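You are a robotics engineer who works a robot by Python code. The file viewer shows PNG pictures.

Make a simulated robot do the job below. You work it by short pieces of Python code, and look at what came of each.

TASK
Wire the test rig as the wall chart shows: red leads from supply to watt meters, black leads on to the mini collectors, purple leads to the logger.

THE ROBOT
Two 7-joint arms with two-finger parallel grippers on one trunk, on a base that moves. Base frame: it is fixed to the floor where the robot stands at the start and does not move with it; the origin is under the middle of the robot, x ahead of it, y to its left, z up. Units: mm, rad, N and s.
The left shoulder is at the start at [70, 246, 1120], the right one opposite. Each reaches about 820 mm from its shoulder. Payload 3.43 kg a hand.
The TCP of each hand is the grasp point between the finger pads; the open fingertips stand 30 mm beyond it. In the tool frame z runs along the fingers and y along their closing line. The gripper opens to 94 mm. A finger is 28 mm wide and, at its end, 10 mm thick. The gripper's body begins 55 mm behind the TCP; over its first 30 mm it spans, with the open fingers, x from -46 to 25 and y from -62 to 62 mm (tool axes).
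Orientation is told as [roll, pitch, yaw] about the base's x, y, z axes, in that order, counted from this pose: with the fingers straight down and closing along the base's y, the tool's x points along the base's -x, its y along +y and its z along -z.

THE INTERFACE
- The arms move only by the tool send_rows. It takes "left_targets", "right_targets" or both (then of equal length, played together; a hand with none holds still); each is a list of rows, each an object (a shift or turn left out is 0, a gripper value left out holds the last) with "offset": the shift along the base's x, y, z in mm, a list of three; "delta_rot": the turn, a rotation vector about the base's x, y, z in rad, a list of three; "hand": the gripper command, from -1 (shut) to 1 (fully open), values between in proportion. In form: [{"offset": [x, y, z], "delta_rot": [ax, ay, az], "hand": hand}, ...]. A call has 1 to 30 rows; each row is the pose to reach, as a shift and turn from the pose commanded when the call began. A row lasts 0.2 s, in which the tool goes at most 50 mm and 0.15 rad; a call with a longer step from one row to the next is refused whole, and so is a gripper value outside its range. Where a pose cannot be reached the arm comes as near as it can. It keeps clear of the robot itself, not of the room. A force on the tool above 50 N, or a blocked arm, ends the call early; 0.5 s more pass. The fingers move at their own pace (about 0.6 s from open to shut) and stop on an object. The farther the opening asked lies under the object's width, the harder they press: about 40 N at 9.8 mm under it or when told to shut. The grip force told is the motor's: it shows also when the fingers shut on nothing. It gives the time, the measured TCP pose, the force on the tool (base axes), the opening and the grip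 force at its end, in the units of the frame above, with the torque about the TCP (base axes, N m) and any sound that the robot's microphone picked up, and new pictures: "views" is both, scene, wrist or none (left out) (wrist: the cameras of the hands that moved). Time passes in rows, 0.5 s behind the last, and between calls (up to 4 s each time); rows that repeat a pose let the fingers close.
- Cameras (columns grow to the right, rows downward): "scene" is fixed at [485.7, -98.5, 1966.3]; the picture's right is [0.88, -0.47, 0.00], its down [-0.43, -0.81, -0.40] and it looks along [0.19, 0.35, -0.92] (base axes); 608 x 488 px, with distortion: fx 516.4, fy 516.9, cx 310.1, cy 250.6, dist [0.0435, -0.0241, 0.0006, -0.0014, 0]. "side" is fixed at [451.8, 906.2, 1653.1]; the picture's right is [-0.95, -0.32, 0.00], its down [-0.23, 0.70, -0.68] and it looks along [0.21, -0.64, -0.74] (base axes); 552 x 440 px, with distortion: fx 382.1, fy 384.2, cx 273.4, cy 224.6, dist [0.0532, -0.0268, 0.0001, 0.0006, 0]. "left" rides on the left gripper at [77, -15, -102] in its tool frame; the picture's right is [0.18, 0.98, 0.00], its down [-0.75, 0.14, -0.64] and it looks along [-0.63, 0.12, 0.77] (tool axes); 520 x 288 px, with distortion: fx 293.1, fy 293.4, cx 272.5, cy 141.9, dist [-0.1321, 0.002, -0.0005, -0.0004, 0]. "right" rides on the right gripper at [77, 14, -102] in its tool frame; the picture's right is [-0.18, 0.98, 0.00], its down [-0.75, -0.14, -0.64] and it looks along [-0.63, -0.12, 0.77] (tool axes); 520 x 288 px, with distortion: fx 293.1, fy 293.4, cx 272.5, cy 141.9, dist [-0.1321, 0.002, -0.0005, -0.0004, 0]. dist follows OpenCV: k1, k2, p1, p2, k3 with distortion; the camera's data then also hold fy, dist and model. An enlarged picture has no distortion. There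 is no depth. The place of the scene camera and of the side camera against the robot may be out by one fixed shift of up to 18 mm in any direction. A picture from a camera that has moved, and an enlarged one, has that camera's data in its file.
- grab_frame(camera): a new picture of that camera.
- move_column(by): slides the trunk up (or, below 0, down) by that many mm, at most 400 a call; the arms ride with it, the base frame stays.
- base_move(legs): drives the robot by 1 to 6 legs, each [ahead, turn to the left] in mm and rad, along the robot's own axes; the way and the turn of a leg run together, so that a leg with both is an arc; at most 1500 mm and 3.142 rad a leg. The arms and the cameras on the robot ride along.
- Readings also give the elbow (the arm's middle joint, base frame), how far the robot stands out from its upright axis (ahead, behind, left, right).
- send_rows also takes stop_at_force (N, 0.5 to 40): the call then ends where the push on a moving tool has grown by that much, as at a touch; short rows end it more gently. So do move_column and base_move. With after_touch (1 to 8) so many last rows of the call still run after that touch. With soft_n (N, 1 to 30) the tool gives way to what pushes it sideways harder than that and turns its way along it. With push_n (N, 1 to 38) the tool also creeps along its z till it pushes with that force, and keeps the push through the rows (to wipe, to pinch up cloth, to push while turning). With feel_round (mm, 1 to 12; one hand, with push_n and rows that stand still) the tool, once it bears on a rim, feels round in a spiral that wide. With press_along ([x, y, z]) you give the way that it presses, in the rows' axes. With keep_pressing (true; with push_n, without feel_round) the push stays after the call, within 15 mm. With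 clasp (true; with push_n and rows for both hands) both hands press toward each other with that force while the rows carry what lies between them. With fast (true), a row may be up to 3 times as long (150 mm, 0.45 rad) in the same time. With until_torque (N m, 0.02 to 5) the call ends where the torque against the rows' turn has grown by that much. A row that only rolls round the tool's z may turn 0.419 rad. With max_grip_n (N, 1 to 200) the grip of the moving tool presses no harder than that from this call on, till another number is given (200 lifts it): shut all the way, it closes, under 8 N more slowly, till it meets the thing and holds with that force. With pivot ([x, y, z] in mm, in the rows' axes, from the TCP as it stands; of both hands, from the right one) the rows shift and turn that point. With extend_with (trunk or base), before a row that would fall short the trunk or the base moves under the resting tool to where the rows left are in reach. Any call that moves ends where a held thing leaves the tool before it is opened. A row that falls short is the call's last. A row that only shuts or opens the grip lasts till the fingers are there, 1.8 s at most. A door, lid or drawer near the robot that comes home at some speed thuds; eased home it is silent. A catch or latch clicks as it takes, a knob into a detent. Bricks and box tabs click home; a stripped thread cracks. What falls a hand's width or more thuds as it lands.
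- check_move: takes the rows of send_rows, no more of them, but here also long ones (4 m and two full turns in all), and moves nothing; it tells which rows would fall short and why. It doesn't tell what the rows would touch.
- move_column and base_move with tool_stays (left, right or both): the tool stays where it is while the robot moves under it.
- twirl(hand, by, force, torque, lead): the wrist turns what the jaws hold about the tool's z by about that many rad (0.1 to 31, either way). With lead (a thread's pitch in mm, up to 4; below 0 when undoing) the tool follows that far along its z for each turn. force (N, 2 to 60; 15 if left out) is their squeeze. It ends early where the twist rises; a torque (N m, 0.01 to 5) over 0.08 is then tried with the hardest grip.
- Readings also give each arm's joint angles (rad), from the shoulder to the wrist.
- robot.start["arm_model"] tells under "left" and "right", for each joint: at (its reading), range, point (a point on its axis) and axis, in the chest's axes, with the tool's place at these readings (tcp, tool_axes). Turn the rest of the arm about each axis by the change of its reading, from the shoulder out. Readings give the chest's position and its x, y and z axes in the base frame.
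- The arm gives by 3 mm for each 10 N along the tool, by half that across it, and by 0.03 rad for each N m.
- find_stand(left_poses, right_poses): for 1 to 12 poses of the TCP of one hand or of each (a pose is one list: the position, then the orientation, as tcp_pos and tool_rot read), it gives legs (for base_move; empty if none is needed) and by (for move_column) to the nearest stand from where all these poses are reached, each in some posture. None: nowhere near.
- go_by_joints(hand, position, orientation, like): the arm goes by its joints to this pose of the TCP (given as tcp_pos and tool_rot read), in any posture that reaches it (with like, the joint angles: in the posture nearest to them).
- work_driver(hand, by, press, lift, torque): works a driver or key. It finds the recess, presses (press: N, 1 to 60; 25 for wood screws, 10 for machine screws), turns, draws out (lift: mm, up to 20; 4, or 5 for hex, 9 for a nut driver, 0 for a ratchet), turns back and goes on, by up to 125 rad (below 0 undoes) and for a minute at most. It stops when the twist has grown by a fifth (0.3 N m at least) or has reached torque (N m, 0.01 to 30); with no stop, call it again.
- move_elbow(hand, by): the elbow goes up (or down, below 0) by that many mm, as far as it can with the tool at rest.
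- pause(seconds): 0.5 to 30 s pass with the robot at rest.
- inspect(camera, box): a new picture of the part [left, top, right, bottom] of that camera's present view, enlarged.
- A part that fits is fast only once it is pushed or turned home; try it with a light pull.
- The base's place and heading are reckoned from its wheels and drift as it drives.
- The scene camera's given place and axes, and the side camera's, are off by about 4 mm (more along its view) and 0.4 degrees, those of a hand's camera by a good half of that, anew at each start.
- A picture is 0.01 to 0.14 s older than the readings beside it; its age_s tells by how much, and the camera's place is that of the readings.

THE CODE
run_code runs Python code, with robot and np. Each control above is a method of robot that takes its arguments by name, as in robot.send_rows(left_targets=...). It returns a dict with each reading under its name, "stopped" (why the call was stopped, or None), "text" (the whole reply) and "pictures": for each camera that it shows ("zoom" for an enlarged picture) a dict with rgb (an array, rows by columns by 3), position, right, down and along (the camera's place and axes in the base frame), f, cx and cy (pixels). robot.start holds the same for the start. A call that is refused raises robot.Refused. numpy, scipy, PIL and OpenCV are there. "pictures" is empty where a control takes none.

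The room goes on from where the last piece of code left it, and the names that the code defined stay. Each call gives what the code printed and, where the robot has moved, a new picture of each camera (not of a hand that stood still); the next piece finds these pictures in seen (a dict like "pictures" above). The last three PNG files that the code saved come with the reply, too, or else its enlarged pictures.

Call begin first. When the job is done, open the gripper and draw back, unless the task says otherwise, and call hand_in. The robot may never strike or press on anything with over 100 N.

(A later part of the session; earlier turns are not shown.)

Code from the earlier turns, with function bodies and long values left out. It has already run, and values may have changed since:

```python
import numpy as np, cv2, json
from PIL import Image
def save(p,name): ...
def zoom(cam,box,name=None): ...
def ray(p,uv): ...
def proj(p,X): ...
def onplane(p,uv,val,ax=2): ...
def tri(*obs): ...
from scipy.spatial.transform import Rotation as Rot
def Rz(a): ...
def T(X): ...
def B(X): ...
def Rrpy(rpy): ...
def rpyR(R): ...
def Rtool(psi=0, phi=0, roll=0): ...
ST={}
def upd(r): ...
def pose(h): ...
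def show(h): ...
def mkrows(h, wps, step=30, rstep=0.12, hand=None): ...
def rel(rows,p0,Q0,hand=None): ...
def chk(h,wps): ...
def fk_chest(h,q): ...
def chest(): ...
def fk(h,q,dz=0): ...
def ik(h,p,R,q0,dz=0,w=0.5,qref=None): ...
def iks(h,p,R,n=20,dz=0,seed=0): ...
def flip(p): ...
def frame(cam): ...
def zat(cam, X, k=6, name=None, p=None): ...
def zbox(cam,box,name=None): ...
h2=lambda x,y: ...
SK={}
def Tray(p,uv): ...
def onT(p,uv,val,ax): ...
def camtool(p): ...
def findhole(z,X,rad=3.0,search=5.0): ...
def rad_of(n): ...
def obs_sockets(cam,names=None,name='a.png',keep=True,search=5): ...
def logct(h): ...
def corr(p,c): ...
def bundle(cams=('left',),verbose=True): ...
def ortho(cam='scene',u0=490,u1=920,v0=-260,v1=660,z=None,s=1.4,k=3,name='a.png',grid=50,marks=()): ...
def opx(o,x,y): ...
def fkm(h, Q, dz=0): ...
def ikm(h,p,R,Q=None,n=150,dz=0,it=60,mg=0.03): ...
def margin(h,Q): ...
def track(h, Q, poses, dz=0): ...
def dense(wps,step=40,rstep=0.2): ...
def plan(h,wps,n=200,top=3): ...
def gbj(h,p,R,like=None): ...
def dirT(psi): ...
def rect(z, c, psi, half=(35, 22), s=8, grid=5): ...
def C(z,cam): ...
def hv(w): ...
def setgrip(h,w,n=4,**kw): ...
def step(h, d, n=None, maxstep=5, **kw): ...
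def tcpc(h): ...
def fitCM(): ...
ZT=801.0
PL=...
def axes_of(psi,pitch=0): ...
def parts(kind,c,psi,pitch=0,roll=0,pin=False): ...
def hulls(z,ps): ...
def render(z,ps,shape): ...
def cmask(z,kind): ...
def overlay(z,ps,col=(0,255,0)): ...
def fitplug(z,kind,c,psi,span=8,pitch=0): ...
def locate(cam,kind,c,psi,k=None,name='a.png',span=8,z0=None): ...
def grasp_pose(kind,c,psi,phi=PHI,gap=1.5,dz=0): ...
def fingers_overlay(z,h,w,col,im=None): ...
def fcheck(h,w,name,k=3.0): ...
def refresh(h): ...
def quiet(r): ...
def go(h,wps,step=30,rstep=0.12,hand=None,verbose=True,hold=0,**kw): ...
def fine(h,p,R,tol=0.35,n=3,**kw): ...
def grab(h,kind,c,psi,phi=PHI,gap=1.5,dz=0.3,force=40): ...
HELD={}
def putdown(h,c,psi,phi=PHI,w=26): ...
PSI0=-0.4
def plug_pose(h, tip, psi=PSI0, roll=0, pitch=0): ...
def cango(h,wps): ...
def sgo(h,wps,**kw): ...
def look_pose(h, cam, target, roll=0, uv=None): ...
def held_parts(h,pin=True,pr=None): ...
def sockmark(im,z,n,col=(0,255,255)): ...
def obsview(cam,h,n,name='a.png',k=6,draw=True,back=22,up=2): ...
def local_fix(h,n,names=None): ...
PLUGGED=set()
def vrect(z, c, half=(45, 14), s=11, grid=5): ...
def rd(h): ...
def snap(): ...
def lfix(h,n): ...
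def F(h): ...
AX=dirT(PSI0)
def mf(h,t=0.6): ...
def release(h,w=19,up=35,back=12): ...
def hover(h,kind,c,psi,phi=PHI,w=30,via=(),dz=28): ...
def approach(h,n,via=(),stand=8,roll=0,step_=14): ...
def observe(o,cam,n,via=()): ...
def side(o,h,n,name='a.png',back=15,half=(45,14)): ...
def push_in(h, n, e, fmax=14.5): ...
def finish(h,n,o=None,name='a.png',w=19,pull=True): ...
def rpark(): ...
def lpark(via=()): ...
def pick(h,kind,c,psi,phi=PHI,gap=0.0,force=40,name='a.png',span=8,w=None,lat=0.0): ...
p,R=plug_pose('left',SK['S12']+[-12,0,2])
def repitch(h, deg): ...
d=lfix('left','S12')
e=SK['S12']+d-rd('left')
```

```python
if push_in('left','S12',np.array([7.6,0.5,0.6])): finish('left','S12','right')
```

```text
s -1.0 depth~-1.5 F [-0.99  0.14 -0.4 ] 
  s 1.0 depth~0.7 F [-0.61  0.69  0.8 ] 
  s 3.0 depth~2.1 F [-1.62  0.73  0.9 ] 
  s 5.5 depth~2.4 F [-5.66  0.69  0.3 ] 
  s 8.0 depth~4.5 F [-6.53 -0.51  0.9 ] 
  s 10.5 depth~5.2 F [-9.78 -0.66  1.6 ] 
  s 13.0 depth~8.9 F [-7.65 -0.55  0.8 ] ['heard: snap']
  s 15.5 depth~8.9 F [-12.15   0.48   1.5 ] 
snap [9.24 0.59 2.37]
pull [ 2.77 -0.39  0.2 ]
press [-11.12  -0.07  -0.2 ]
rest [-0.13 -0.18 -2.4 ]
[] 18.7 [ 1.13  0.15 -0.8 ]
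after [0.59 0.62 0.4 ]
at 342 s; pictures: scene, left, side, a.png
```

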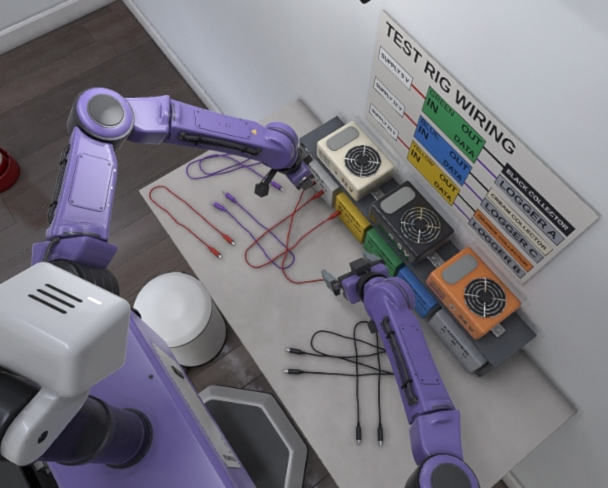

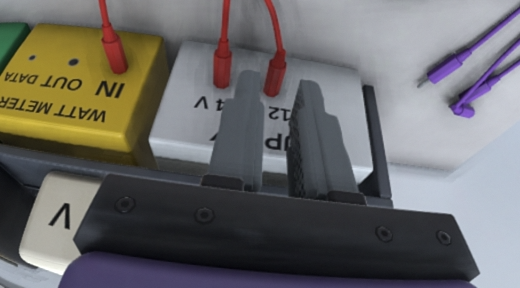

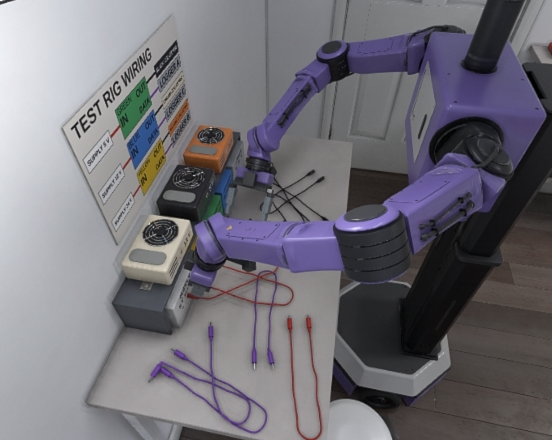

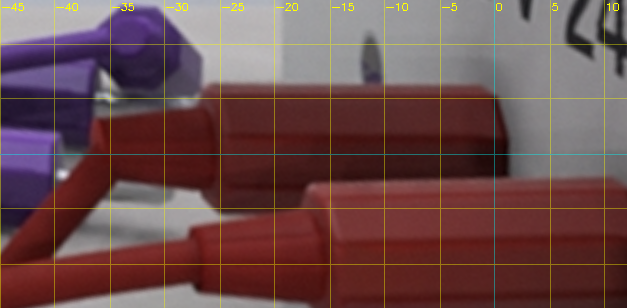

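```python
rpark(); sgo('left',[(B([780,380,960]),Rtool(0,16))],verbose=False)
O=ortho(u0=600,u1=900,v0=0,v1=350,s=2)
```

```text
at 347 s; pictures: scene, right, left, side, a.png
```

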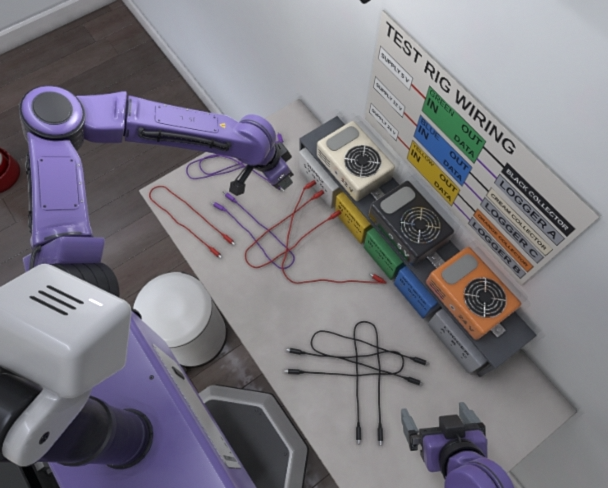

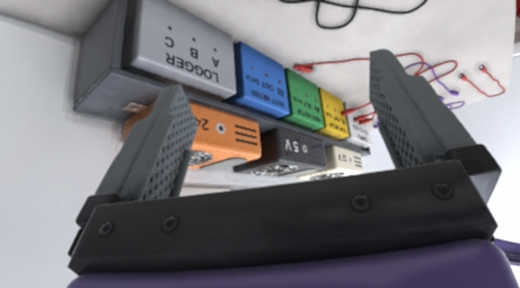

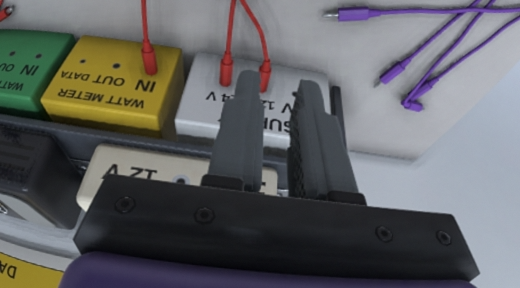

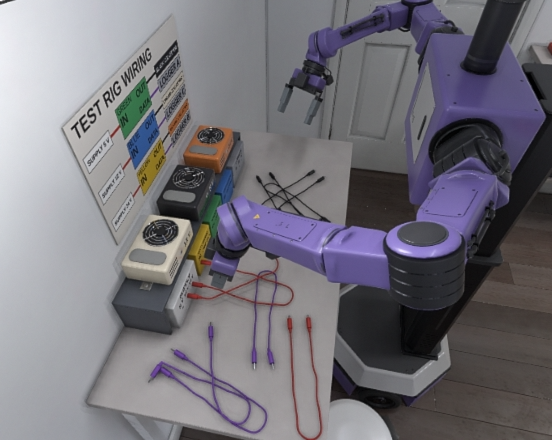

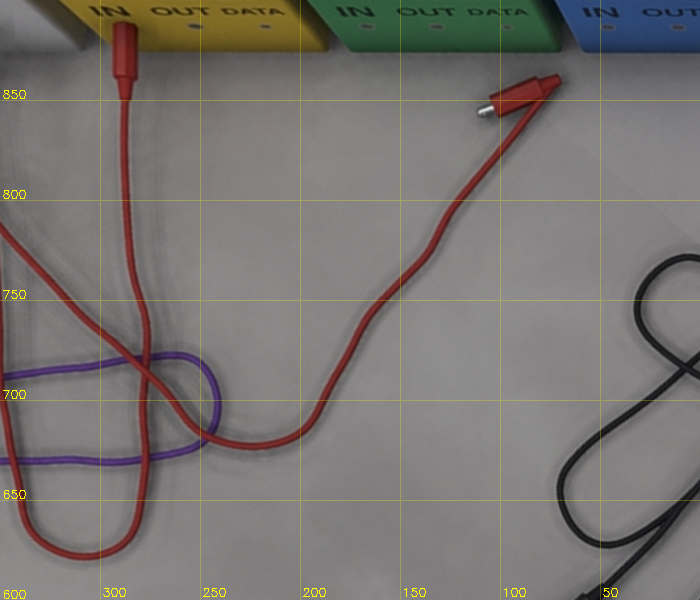

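```python
def pinch(h,c,psi,via=(),w=22,phi=6,force=15):
    s,co=np.sin(np.radians(phi)),np.cos(np.radians(phi))
    p=np.array([c[0],c[1],ZT-0.8+14*s+30*co])+dirT(psi)*4; p=B(p); R=Rtool(psi,phi)
    if not sgo(h,list(via)+[(p+[0,0,60],R),(p+[0,0,20],R)],hand=hv(w),verbose=False): return False
    go(h,[(p+[0,0,5],R)],step=4,verbose=False,stop_at_force=4)
    if ST['stopped']: print('early touch'); return False
    r=upd(robot.send_rows(**{h+'_targets':[{'offset':[0,0,-float(i)]} for i in range(1,12)]},stop_at_force=2.5))
    print('touch' if r['stopped'] else 'no touch',round(tcpc(h)[0][2]-p[2],2))
    step(h,[0,0,0.4],n=1)
    upd(robot.send_rows(**{h+'_targets':[{'hand':-1}]*2},max_grip_n=force)); refresh(h); show(h); return True
if pinch('left',[785,132],-30,via=[(B([770,250,950]),Rtool(-15,10))]):
    p,R=pose('left')
    go('left',[(p+B([0,0,6]),R),(p+B([-60,5,6]),Rtool(-20,6)),(p+B([-115,5,6]),Rtool(-10,6)),(p+B([-115,5,1]),Rtool(-10,6))],step=6)
zat('scene',B([770,110,815]),4,'b.png')
```

```text
touch 1.05
left uvz [786.03 131.72 832.01] rpy [ -0.19  -6.02 -30.1 ] F [0.11 0.09 0.6 ] M [-0.01 -0.02 -0.02] w 3.6 gf 17.3 q [ 1.7   0.41  0.85  1.53 -1.21 -0.95  0.79] stop None
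left uvz [672.03 136.04 832.67] rpy [ 0.03 -6.35 -9.8 ] F [0.87 0.48 0.2 ] M [ 0.02 -0.02 -0.02] w 3.6 gf 17.2 q [ 1.87  0.45  0.67  2.   -1.56 -0.86  1.62] stop None
at 360 s; pictures: scene, left, side, b.png
```

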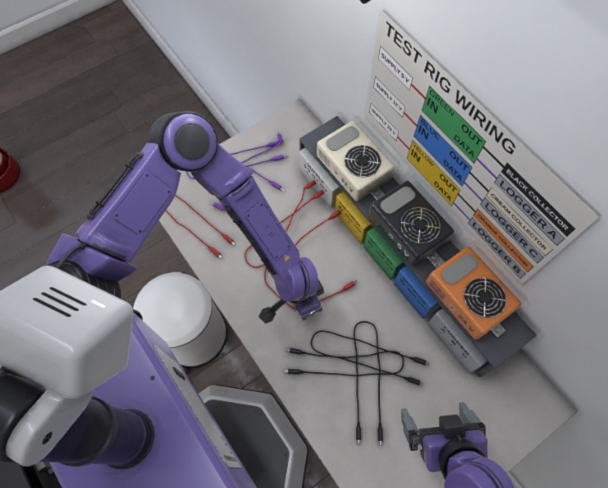

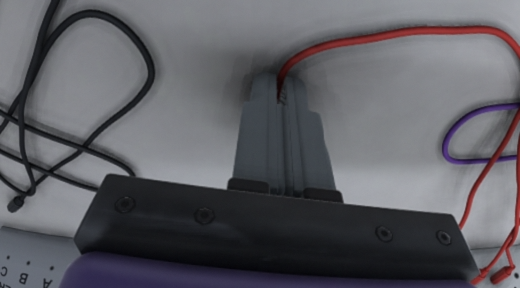

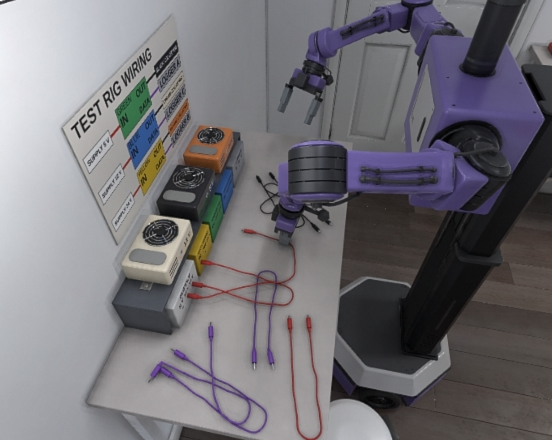

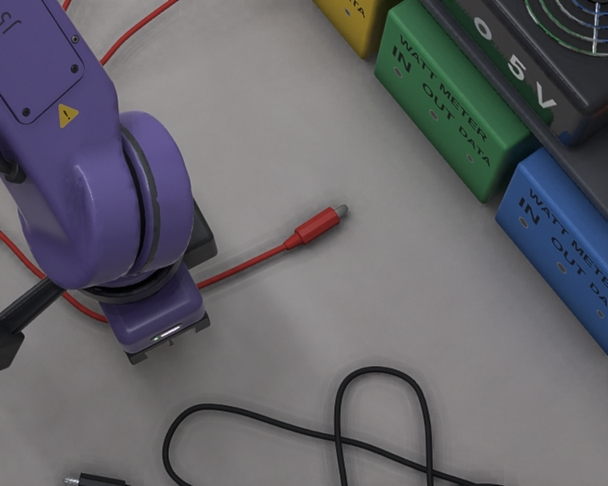

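```python
setgrip('left',22,3); step('left',[0,0,40],n=4)
def find(kind,c,span=25,psis=range(0,360,30),name=None,cam='scene'):
    c=np.array([c[0],c[1],ZT+5.5]); z=C(zat(cam,B(c),6 if cam=='scene' else 3),cam); M=cmask(z,kind); Ms=cv2.GaussianBlur(M.astype(np.float32),(0,0),1.5)
    best=[]
    for ps in psis:
        m=render(z,parts(kind,c,ps),M.shape).astype(np.float32); u0,v0=proj(z,B(c)); r=70
        tpl=cv2.getRectSubPix(m,(2*r+1,2*r+1),(float(u0),float(v0))); tpl=tpl-0.9*(cv2.dilate(tpl,np.ones((7,7)))-tpl)
        sc=cv2.filter2D(Ms,-1,tpl); yy,xx=np.mgrid[:M.shape[0],:M.shape[1]]; s=z['f']/((B(c)-z['position'])@z['along'])
        sc[np.hypot(xx-u0,yy-v0)>span*s]=-1e9; j,i=np.unravel_index(np.argmax(sc),sc.shape); best.append((sc[j,i],ps,onT(z,(i,j),c[2],2)))
    best.sort(key=lambda x:-x[0]); res=[fitplug(z,kind,b[2],b[1],2) for b in best[:3]]; c2,p2,q,im=max(res,key=lambda x:x[2])
    if name: Image.fromarray(im).save(name)
    print('found',c2,round(p2,1),round(q,3)); return c2,p2
cs,ps=find('R',[785,122],psis=range(-60,61,20))
hover('left','R',cs,ps)
if pick('left','R',cs,ps,name='b.png'):
    R=pose('left')[1]; step('left',[0,0,20],n=4)
    approach('left','BI',via=[(B([770,60,880]),Rtool(0,16))],stand=10)
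    observe('right',[745,-300,895],'BI')
    d=lfix('left','BI'); e=SK['BI']+d-rd('left'); print('to go',e); side('right','left','BI')
```

```text
found [770.32 107.36 806.5 ] 18.6 0.978
left uvz [758.69 102.65 862.48] rpy [  0.   -15.67  18.72] F [ 0.24  0.98 -0.4 ] M [-0.02  0.    0.  ] w 30.3 gf 0.1 q [ 1.9   0.23  0.7   1.74 -1.42 -0.94  2.1 ] stop None
left plug [769.19 104.55 806.5 ] 26.2 fill 0.96
left plug [769.68 103.26 806.5 ] 26.3 fill 0.956
touch -1.36
left uvz [762.14 100.47 833.96] rpy [  0.55 -15.87  25.9 ] F [ 0.6  -0.79  0.3 ] M [ 0.04 -0.02  0.01] w 9.9 gf 40.2 q [ 1.84  0.15  0.67  1.66 -1.41 -0.94  2.23] stop None
left uvz [815.    40.77 869.36] rpy [ -0.34 -15.94  -0.08] F [ 0.2  -0.03 -0.2 ] M [-0.01  0.01 -0.01] w 9.9 gf 40.4 q [ 1.78  0.12  0.82  1.44 -1.29 -0.94  1.59] stop None
right uvz [ 785.37 -178.74  882.01] rpy [  1.58 -47.37  77.36] F [0.44 0.24 0.2 ] M [ 0.01 -0.02 -0.02] w 93.9 gf 0.0 q [ 1.36  1.03  1.31  1.6  -0.58 -0.81 -1.14] stop None
['GI [-1.62 -0.22]', 'GO [-1.34 -0.23]', 'GD [-1.34  0.16]', 'BO [-0.98 -0.17]', 'BD [-0.48 -0.12]']
to go [ 8.18 -0.98  1.05]
at 379 s; pictures: scene, right, left, side, b.png, a.png
```

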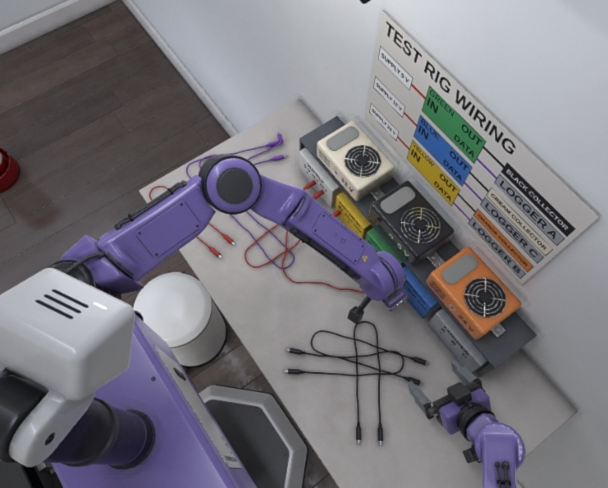

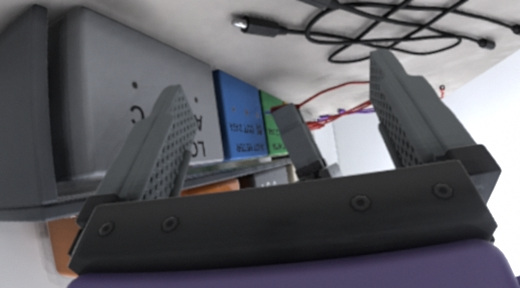

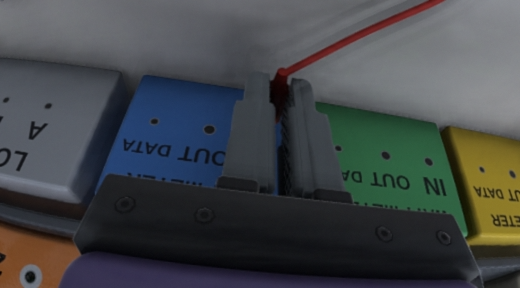

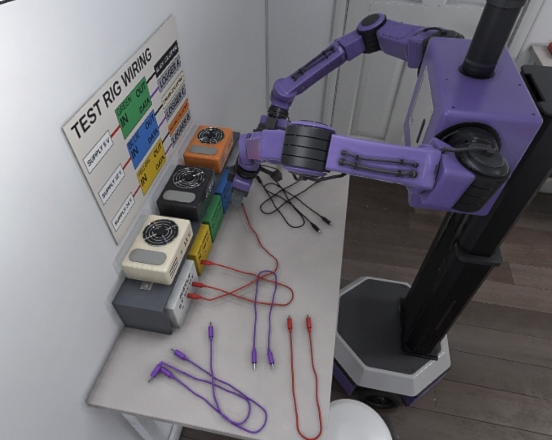

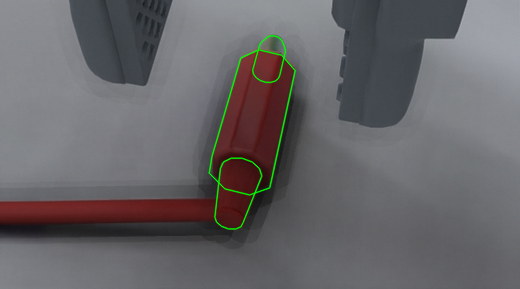

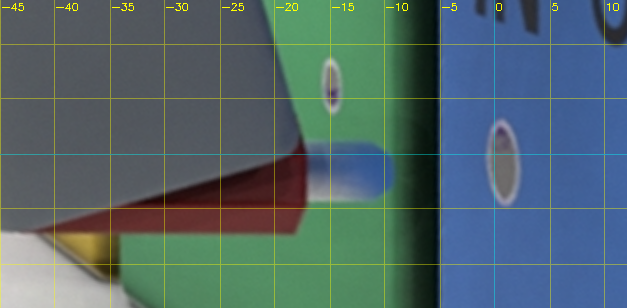

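```python
if push_in('left','BI',np.array([9.5,-0.9,0.85])): 
    finish('left','BI','right')
    sgo('right',[(B([750,-200,960]),Rtool(70,42)),(B([700,-220,1020]),Rtool(60,35))],verbose=False)
    sgo('left',[(B([770,60,960]),Rtool(0,16)),(B([720,250,1000]),Rtool(-30,16))],verbose=False)
    lpark(); O=ortho(v0=-20,v1=660,s=1.5,name='b.png')
```

```text
s -1.0 depth~-1.0 F [ 0.07  0.5  -0.2 ] 
  s 1.0 depth~1.0 F [ 0.07 -0.92  0.5 ] 
  s 3.0 depth~1.2 F [-3.25 -0.15  1.  ] 
  s 5.5 depth~3.1 F [-4.47 -0.19 -0.3 ] 
  s 8.0 depth~4.0 F [-7.31  0.41  0.4 ] 
  s 10.5 depth~4.9 F [-10.39   1.54   1.7 ] 
  s 13.0 depth~8.3 F [-8.63  0.39  0.6 ] ['heard: snap']
  s 15.5 depth~9.2 F [-11.63   1.31  -0.2 ] 
snap [11.56 -1.09 -0.75]
pull [ 1.88 -0.97  0.5 ]
press [-8.52  0.48  0.4 ]
rest [-2.02 -0.73 -0.1 ]
[] 18.9 [-0.03 -0.2  -0.5 ]
after [-0.69 -0.61 -0.9 ]
at 406 s; pictures: scene, right, left, side, a.png, b.png
```

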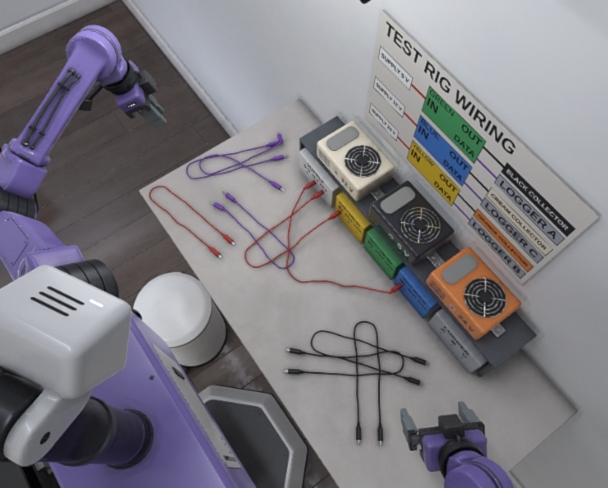

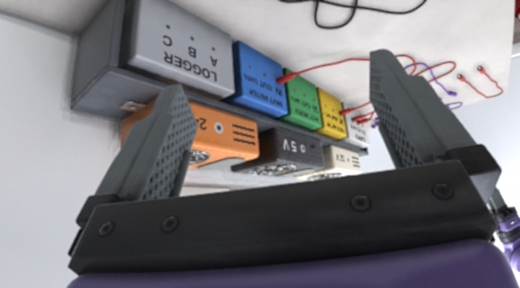

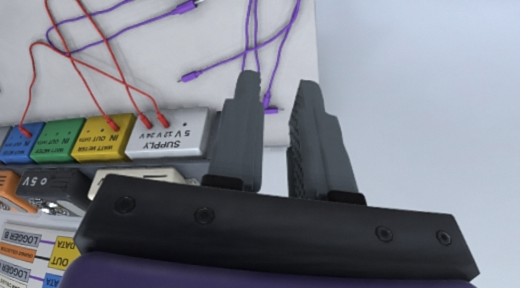

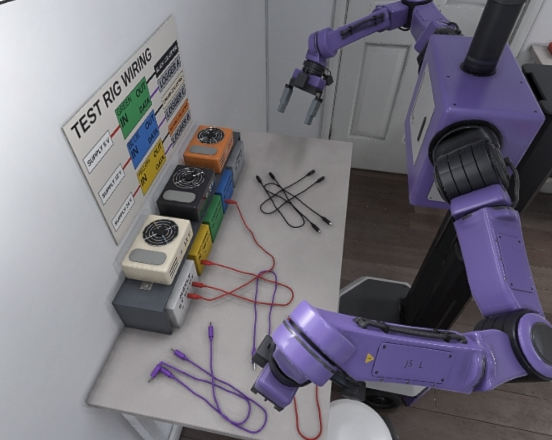

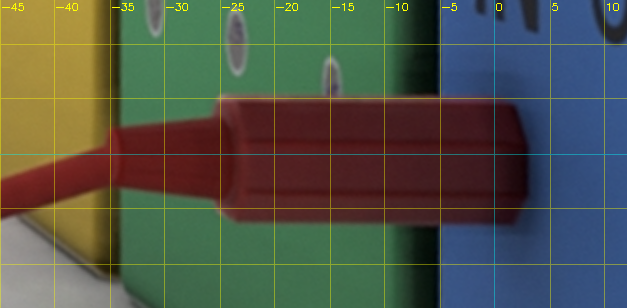

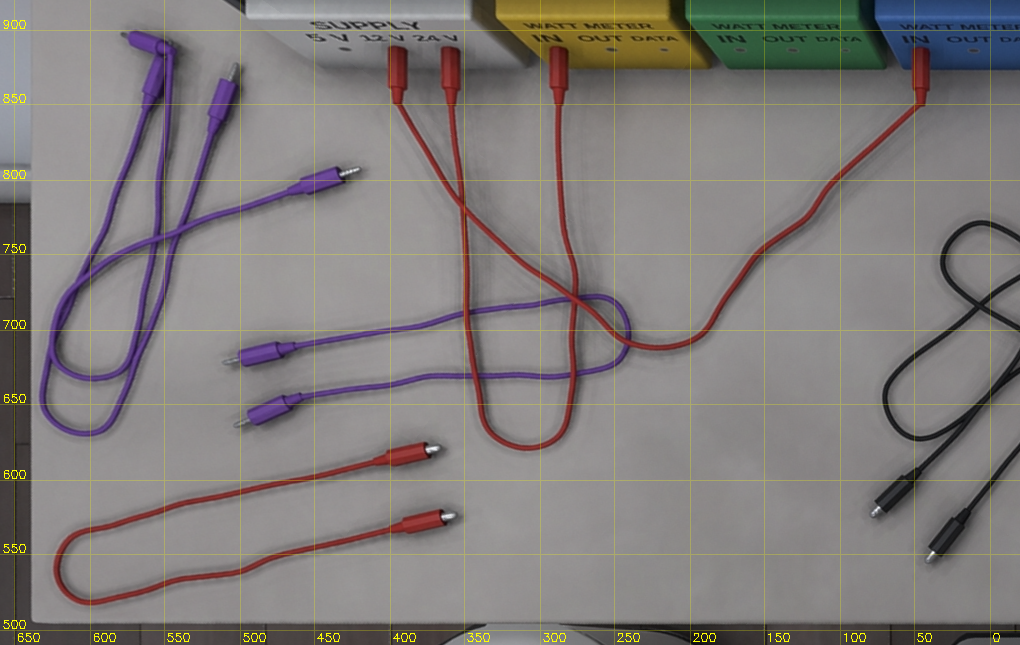

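```python
cs,ps=locate('scene','R',[618,388],-78,name=None)
hover('left','R',cs,ps,via=[(B([630,500,1000]),Rtool(-60,16))],w=26)
if pick('left','R',cs,ps,name='b.png'):
    R=pose('left')[1]; step('left',[0,0,20],n=4)
    approach('left','S5',via=[(B([640,390,900]),R),(B([720,400,910]),Rtool(-30,16)),(B([770,410,895]),Rtool(0,16))],stand=14)
    observe('right',[745,10,945],'S5',via=[(B([740,-40,1000]),Rtool(70,42))])
    side('right','left','S5')
    p,R=tcpc('left'); print(rd('left')-SK['S5'])
```

```text
scene plug [616.75 387.58 806.5 ] -76.8 fill 0.935
left uvz [614.15 396.93 862.35] rpy [  0.26 -16.07 -76.9 ] F [-0.28 -0.57 -0.3 ] M [-0.   -0.02  0.  ] w 25.3 gf 0.1 q [ 2.63  2.28  0.35  2.08 -1.38 -1.85 -0.57] stop None
left plug [618.56 390.32 806.5 ] -77.2 fill 0.967
touch -0.92
left uvz [616.55 400.47 833.89] rpy [ -0.14 -15.75 -77.22] F [-0.17 -0.48 -0.1 ] M [ 0.01  0.04 -0.04] w 9.7 gf 40.2 q [ 2.64  2.24  0.27  2.01 -1.44 -1.74 -0.64] stop None
left uvz [815.92 412.02 868.87] rpy [ -0.01 -16.24   0.04] F [-0.01 -0.81 -0.3 ] M [ 0.    0.03 -0.02] w 9.7 gf 39.8 q [ 2.05  0.88  0.4   1.57 -1.18 -0.65  0.66] stop None
right uvz [781.93 130.36 919.7 ] rpy [  1.82 -41.84  79.15] F [ 0.51 -0.68 -0.1 ] M [ 0.01 -0.02 -0.03] w 93.9 gf 0.1 q [ 1.48  0.24  1.28  1.4  -1.13 -0.64 -0.26] stop None
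[-13.86  -0.93  -0.37]
at 426 s; pictures: scene, right, left, side, b.png, a.png
```

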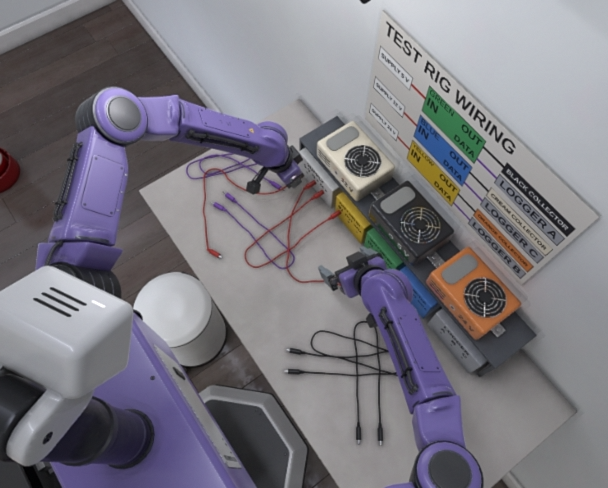

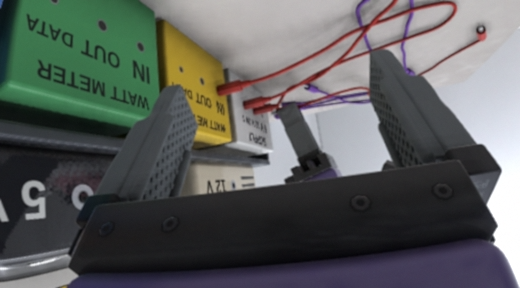

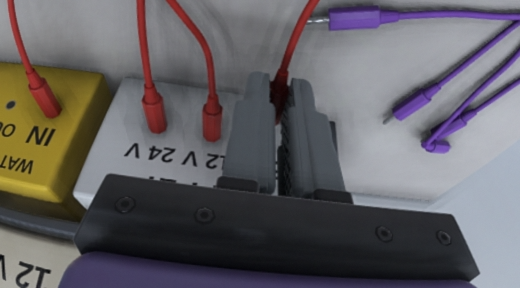

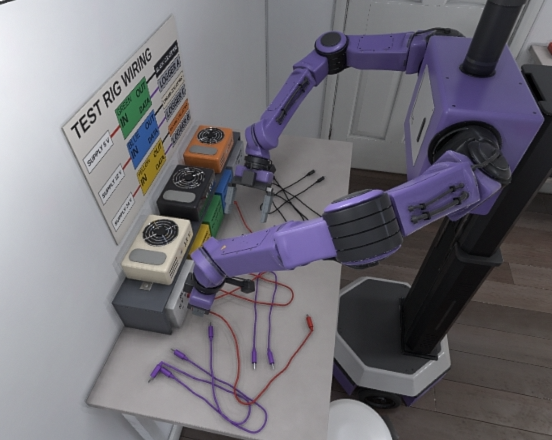

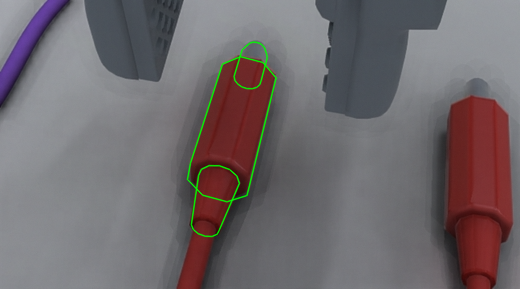

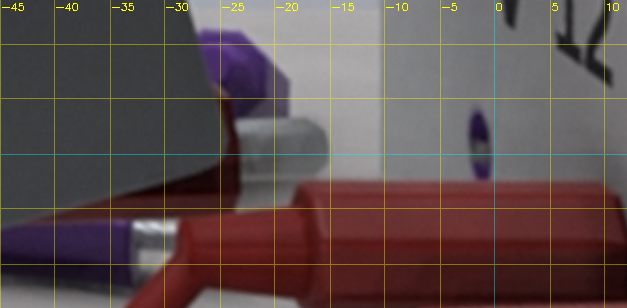

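```python
KIND={n:('P' if n in('YD','GD','BD','LA','LB','LC') else 'K' if n in('YO','GO','BO','CC','CK','CO') else 'R') for n in SK}
def lfix2(h,n,maxd=75):
    ds=[]
    for m in PLUGGED:
        if np.linalg.norm(SK[m]-SK[n])<maxd:
            c=SK[m]+[-12.7,0,0]; z=C(zat(h,B(c),3.5),h); c2,p2,q,im=fitplug(z,KIND[m],c,PSI0,2)
            if q>0.9:
                o=T(z['position']); dd=c2+dirT(p2)*12.5-o; X=o+dd*(SK[m][0]-o[0])/dd[0]; ds.append(X-SK[m]); print('  ',m,X-SK[m],round(p2,1),round(q,2))
    return np.mean(ds,0) if ds else None
d=lfix2('left','S5'); e=SK['S5']+d-rd('left'); print(e)
if abs(e[1])<2.5 and push_in('left','S5',np.array([13.7,e[1],0.4])): finish('left','S5','right')
```

```text
S24 [ 0.   -0.44 -0.73] -0.8 0.96
   S12 [ 0.   -0.44 -0.12] -0.8 0.96
[13.86  0.5  -0.05]
  s -1.0 depth~-0.9 F [ 0.13 -0.52 -0.3 ] 
  s 1.0 depth~1.4 F [ 0.67 -0.29 -0.2 ] 
  s 3.0 depth~1.9 F [-2.06 -0.32 -3.1 ] 
  s 5.5 depth~2.9 F [-4.87  1.28  0.3 ] 
  s 8.0 depth~4.3 F [-6.8  -0.97  0.1 ] 
  s 10.5 depth~4.8 F [-10.53  -0.25   0.1 ] 
  s 13.0 depth~8.8 F [-7.85  0.18 -0.6 ] ['heard: snap']
  s 15.5 depth~8.6 F [-12.73  -0.05   0.1 ] 
snap [8.72 0.06 0.49]
pull [ 4.1   1.15 -0.2 ]
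press [-8.88  0.02  2.1 ]
rest [-4.27 -0.21  0.9 ]
[] 19.0 [-0.35  0.35  0.5 ]
after [-0.2   0.03 -0.6 ]
at 446 s; pictures: scene, left, side, a.png
```

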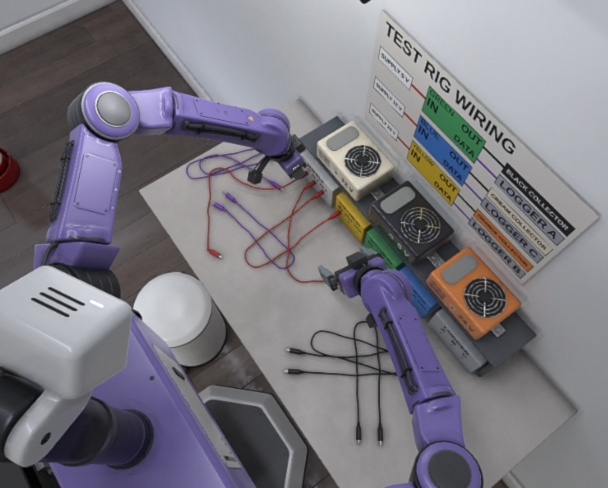

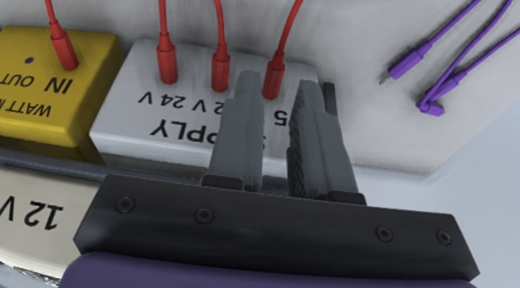

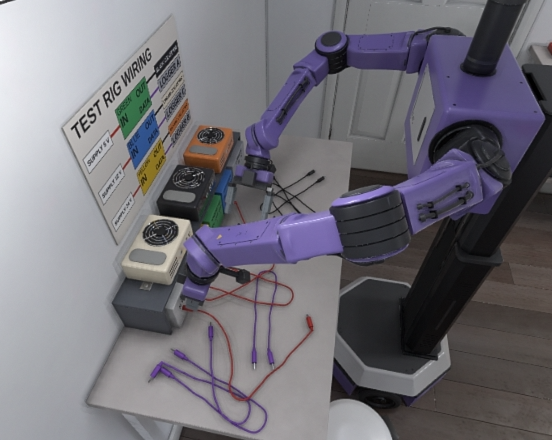

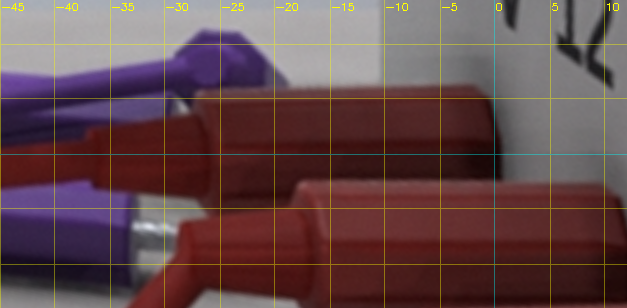

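```python
rpark()
sgo('left',[(B([780,420,960]),Rtool(-10,16))],verbose=False)
cs,ps=find('R',[570,380],psis=range(-130,-40,15),name='b.png')
hover('left','R',cs,ps,via=[(B([650,400,970]),Rtool(-60,16))])
if pick('left','R',cs,ps,name='b.png'):
    R=pose('left')[1]; step('left',[0,0,20],n=4)
    sgo('left',[(B([600,400,930]),R),(B([680,420,1170]),Rtool(-80,16)),(B([710,330,1190]),Rtool(-70,16)),(B([710,220,1080]),Rtool(-40,16)),(B([720,160,950]),Rtool(-10,16))],step=14,stop_at_force=6)
zbox('side',[130,180,360,430],'a.png')
```

```text
found [569.51 374.27 806.5 ] -66.7 0.941
left uvz [563.25 384.57 862.78] rpy [  0.18 -16.04 -66.71] F [0.73 0.2  0.2 ] M [-0.04 -0.   -0.02] w 29.8 gf 0.0 q [ 2.3   2.31  0.54  2.27 -1.47 -1.68 -0.45] stop None
left plug [569.7  378.38 806.5 ] -67.1 fill 0.962
touch -0.91
left uvz [567.44 387.62 833.39] rpy [ -0.   -15.51 -67.09] F [-0.44  0.46 -0.7 ] M [ 0.03 -0.   -0.01] w 10.0 gf 40.2 q [ 2.32  2.27  0.44  2.2  -1.54 -1.57 -0.51] stop None
left uvz [720.72 159.04 950.18] rpy [ -0.17 -16.54 -10.13] F [ 0.04  0.3  -1.  ] M [0.03 0.01 0.02] w 10.0 gf 39.7 q [ 2.05  0.74  0.83  2.13 -1.48 -1.09  1.52] stop None
at 491 s; pictures: scene, right, left, side, b.png, a.png
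```

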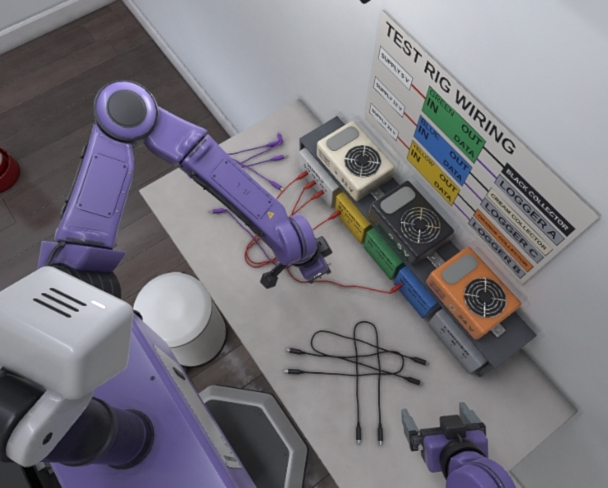

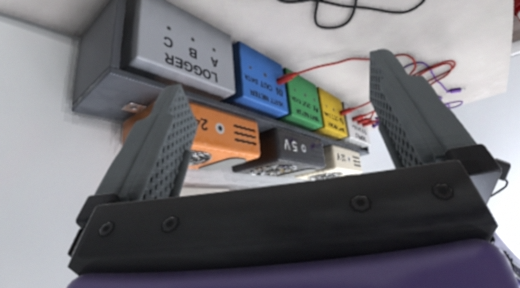

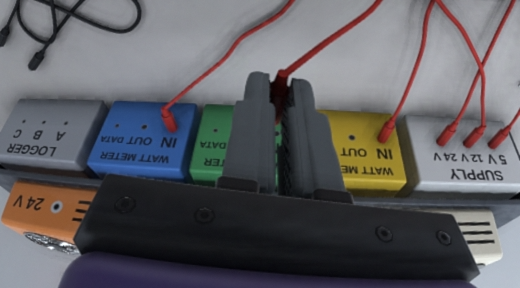

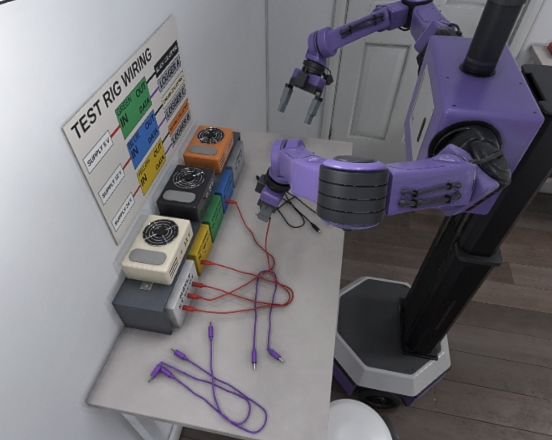

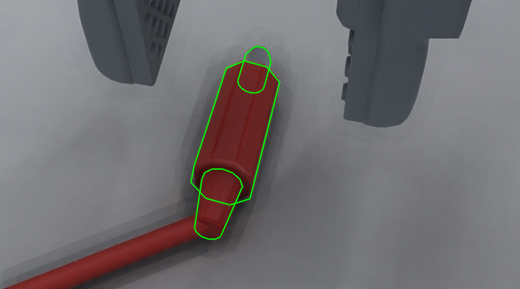

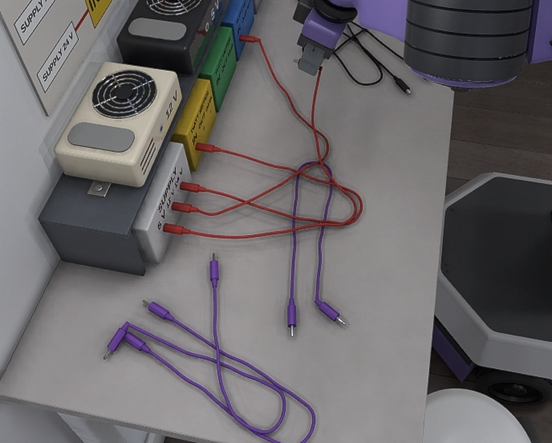

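```python
def align(h,o,n,name='a.png'):
    d=lfix(h,n); d2=lfix2(h,n) if d is None else None
    e=SK[n]+(d if d is not None else d2 if d2 is not None else 0)-rd(h); print('to go',e); side(o,h,n,name); return e
approach('left','GI',via=[(B([750,157,890]),Rtool(0,16))],stand=10)
observe('right',[735,-170,925],'GI')
e=align('left','right','GI')
```

```text
left uvz [816.34 156.82 868.37] rpy [  0.05 -15.72  -0.03] F [-0.5   0.78 -0.2 ] M [ 0.04 -0.03 -0.04] w 10.0 gf 39.8 q [ 1.76  0.5   0.87  1.63 -1.46 -0.98  1.48] stop None
right uvz [779.59 -52.6  901.11] rpy [  1.68 -42.47  74.85] F [ 1.56 -0.42 -0.2 ] M [ 0.01  0.02 -0.02] w 93.9 gf 0.0 q [ 1.51  0.76  1.17  1.71 -1.   -0.57 -0.58] stop None
['YO [-1.51 -0.8 ]', 'YD [-1.75 -0.78]', 'GO [-2.74 -1.  ]', 'GD [-2.69 -0.61]']
to go [10.49 -0.81 -1.07]
at 498 s; pictures: scene, right, left, side, a.png
```

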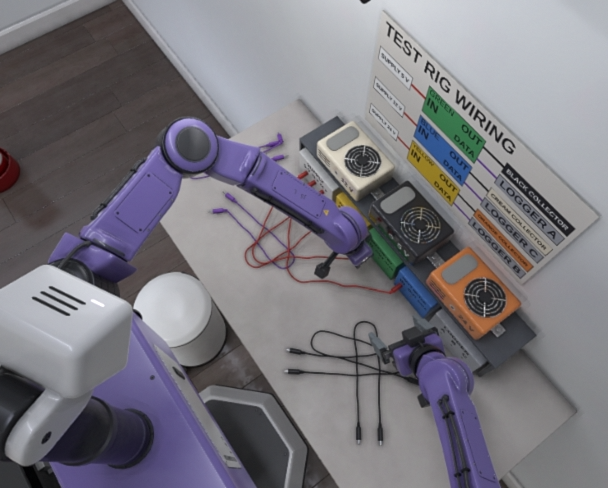

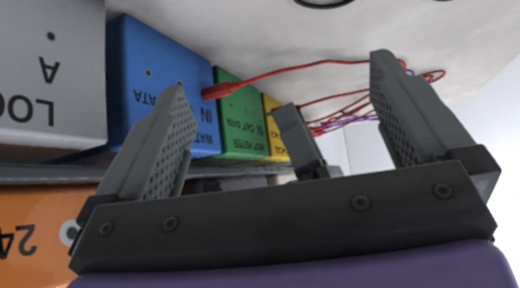

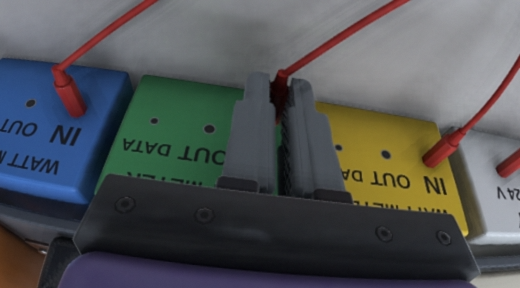

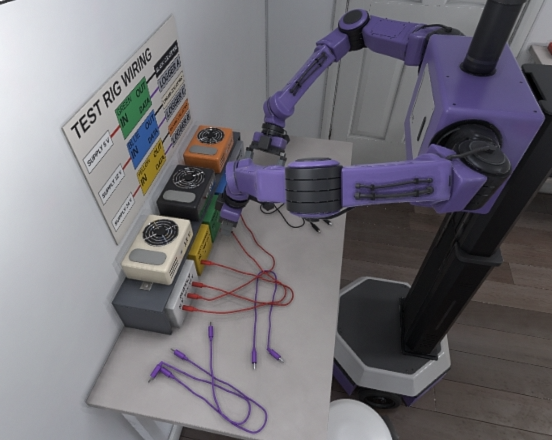

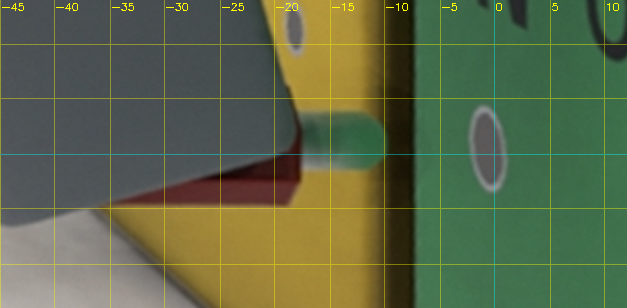

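```python
if push_in('left','GI',np.array([9.6,-1.0,-0.7])): 
    finish('left','GI','right')
    sgo('right',[(B([750,-100,980]),Rtool(70,42)),(B([680,-330,1040]),Rtool(40,25))],verbose=False)
    sgo('left',[(B([770,170,960]),Rtool(0,16)),(B([720,330,1020]),Rtool(-30,16))],verbose=False)
    O=ortho(v0=-240,v1=200,s=2.2,k=5,name='b.png')
```

```text
s -1.0 depth~-1.3 F [-0.48 -0.54 -0.9 ] 
  s 1.0 depth~-0.1 F [-2.05  0.49 -2.1 ] 
  s 3.0 depth~1.6 F [-2.55  0.56  1.3 ] 
  s 5.5 depth~2.7 F [-5.13  2.33 -0.2 ] 
  s 8.0 depth~3.9 F [-7.56  0.85 -1.2 ] 
  s 10.5 depth~4.7 F [-10.64   1.88  -0.4 ] 
  s 13.0 depth~8.4 F [-8.57  0.79 -0.6 ] ['heard: snap']
  s 15.5 depth~7.5 F [-14.78   0.44  -0.5 ] 
snap [ 9.57 -0.49 -0.75]
pull [ 5.99 -2.65 -1.5 ]
press [-13.32   0.03   0.8 ]
rest [ 1.87 -1.77 -0.4 ]
[] 18.7 [-0.52 -0.13  0.  ]
after [ 0.06 -1.02  0.7 ]
at 523 s; pictures: scene, right, left, side, a.png, b.png
```

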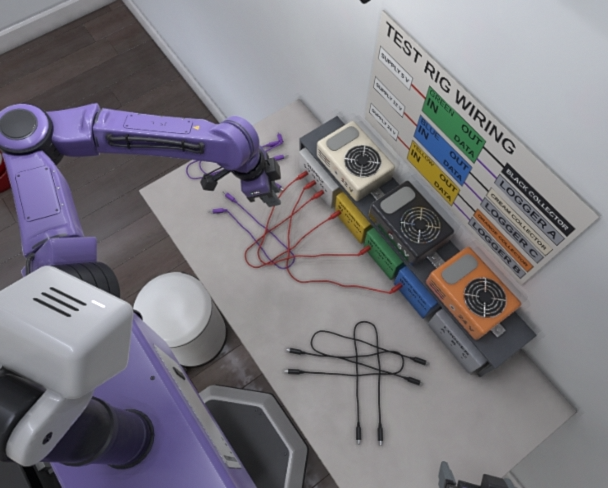

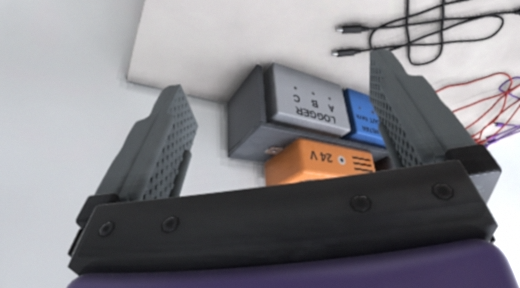

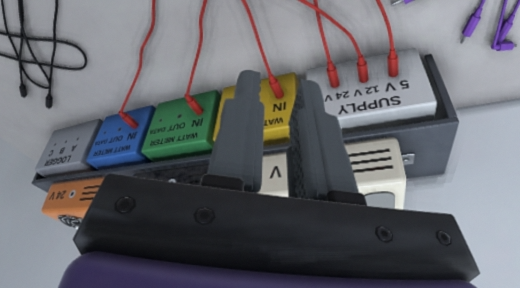

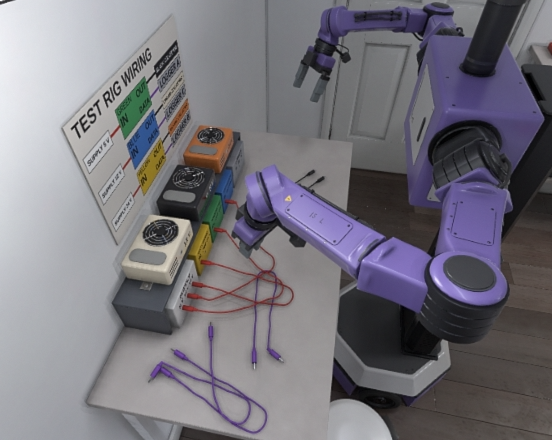

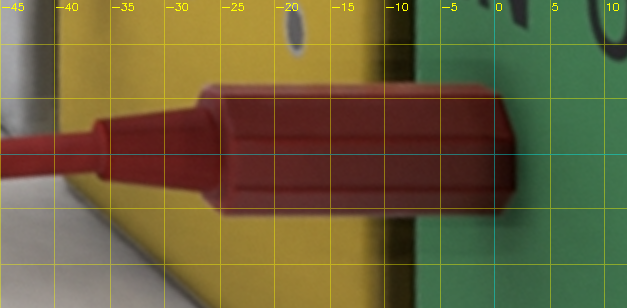

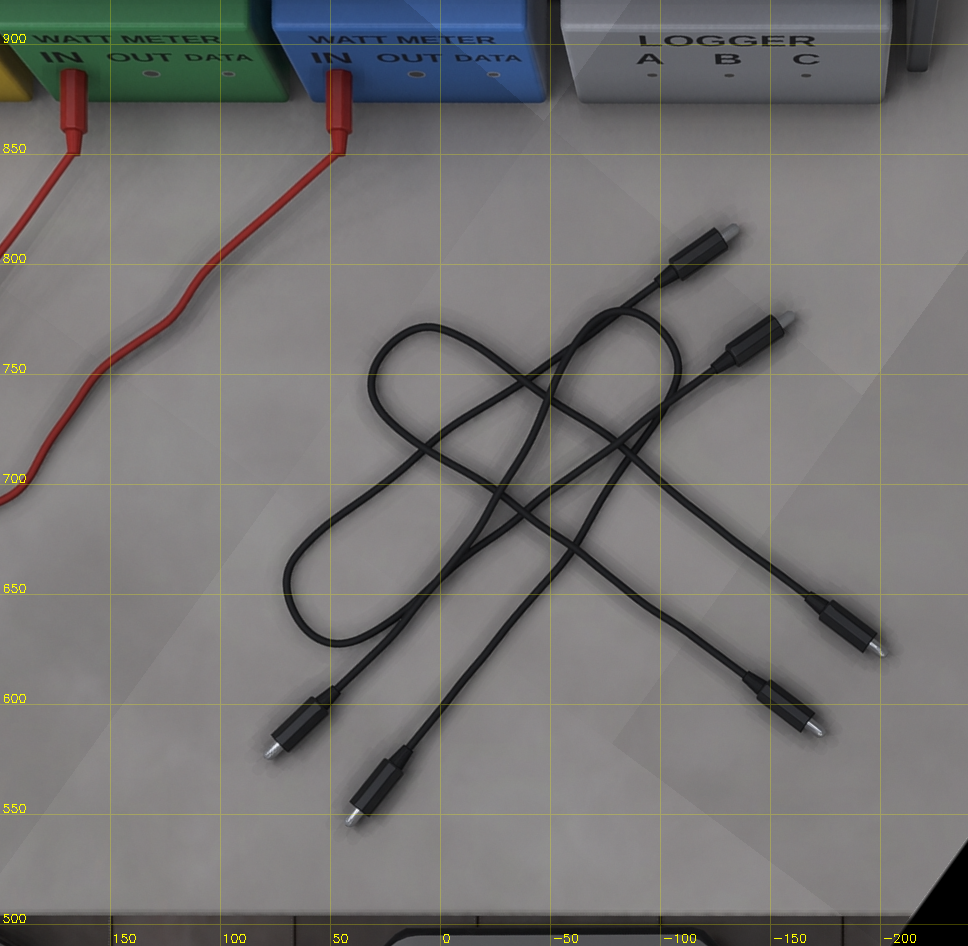

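```python
def finish(h,n,o=None,name='a.png',w=19,pull=True,rel_=True):
    f=mf(h); k=2.3
    if pull:
        step(h,AX*(f[0]-1.5)/k+np.r_[0,f[1:]*0.2],n=4); f=mf(h)
        if f[0]<0.8: step(h,AX*(f[0]-2.2)/k,n=2); f=mf(h)
        print('pull',f)
        r=step(h,AX*(f[0]+11)/k,n=4); f=mf(h); print('press',f)
    step(h,AX*(f[0]+2.0)/k,n=3); print('rest',mf(h))
    PLUGGED.add(n)
    if rel_: release(h,w)
    if o: side(o,h,n,name)
cs,ps=locate('scene','K',[591,64],137,name=None)
hover('left','K',cs,ps-360,via=[(B([660,220,990]),Rtool(-110,16)),(B([630,100,950]),Rtool(-190,16))],w=26)
okp=pick('left','K',cs,ps,name='b.png')
```

```text
scene plug [590.51  62.71 806.5 ] 133.6 fill 0.891
left hand would fall short: row 12, 13, 14 (row 12: the arm would meet the robot's body; short by 4.0 mm and 1.1 rad; another posture of the arm reaches the last pose; with extend_with the robot looks for a place from which the rows are in reach) [array([ 707.5 ,  309.47, 1013.07]), array([ 695.63,  287.1 , 1007.3 ]), array([ 683.75,  264.74, 1001.53]), array([671.88, 242.37, 995.77]), array([660., 220., 990.]), array([654., 196., 982.]), array([648., 172., 974.]), array([642., 148., 966.]), array([636., 124., 958.]), array([630., 100., 950.]), array([619.3 ,  84.98, 933.9 ]), array([608.61,  69.97, 917.8 ]), array([597.91,  54.95, 901.7 ]), array([597.91,  54.95, 861.7 ])]
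code28:39: RuntimeWarning: invalid value encountered in scalar divide
  return c2,psi+x[2],(m*M).sum()/m.sum(),overlay(z,parts(kind,c2,psi+x[2],pitch,x[3],pin=True))
left plug [601.82  62.44 806.5 ] 133.6 fill nan
["left hand out of reach, approached as far as the arm can: row 28 (row 28: the arm would meet the robot's body; short by 10.0 mm and 0.087 rad)"]
left plug [592.82  65.22 806.5 ] 135.1 fill 0.966
["left hand out of reach, approached as far as the arm can: row 1 (row 1: the arm would meet the robot's body; short by 4.0 mm and 0.035 rad)"]
no touch 61.56
too high
at 530 s; pictures: scene, left, side, b.png
```

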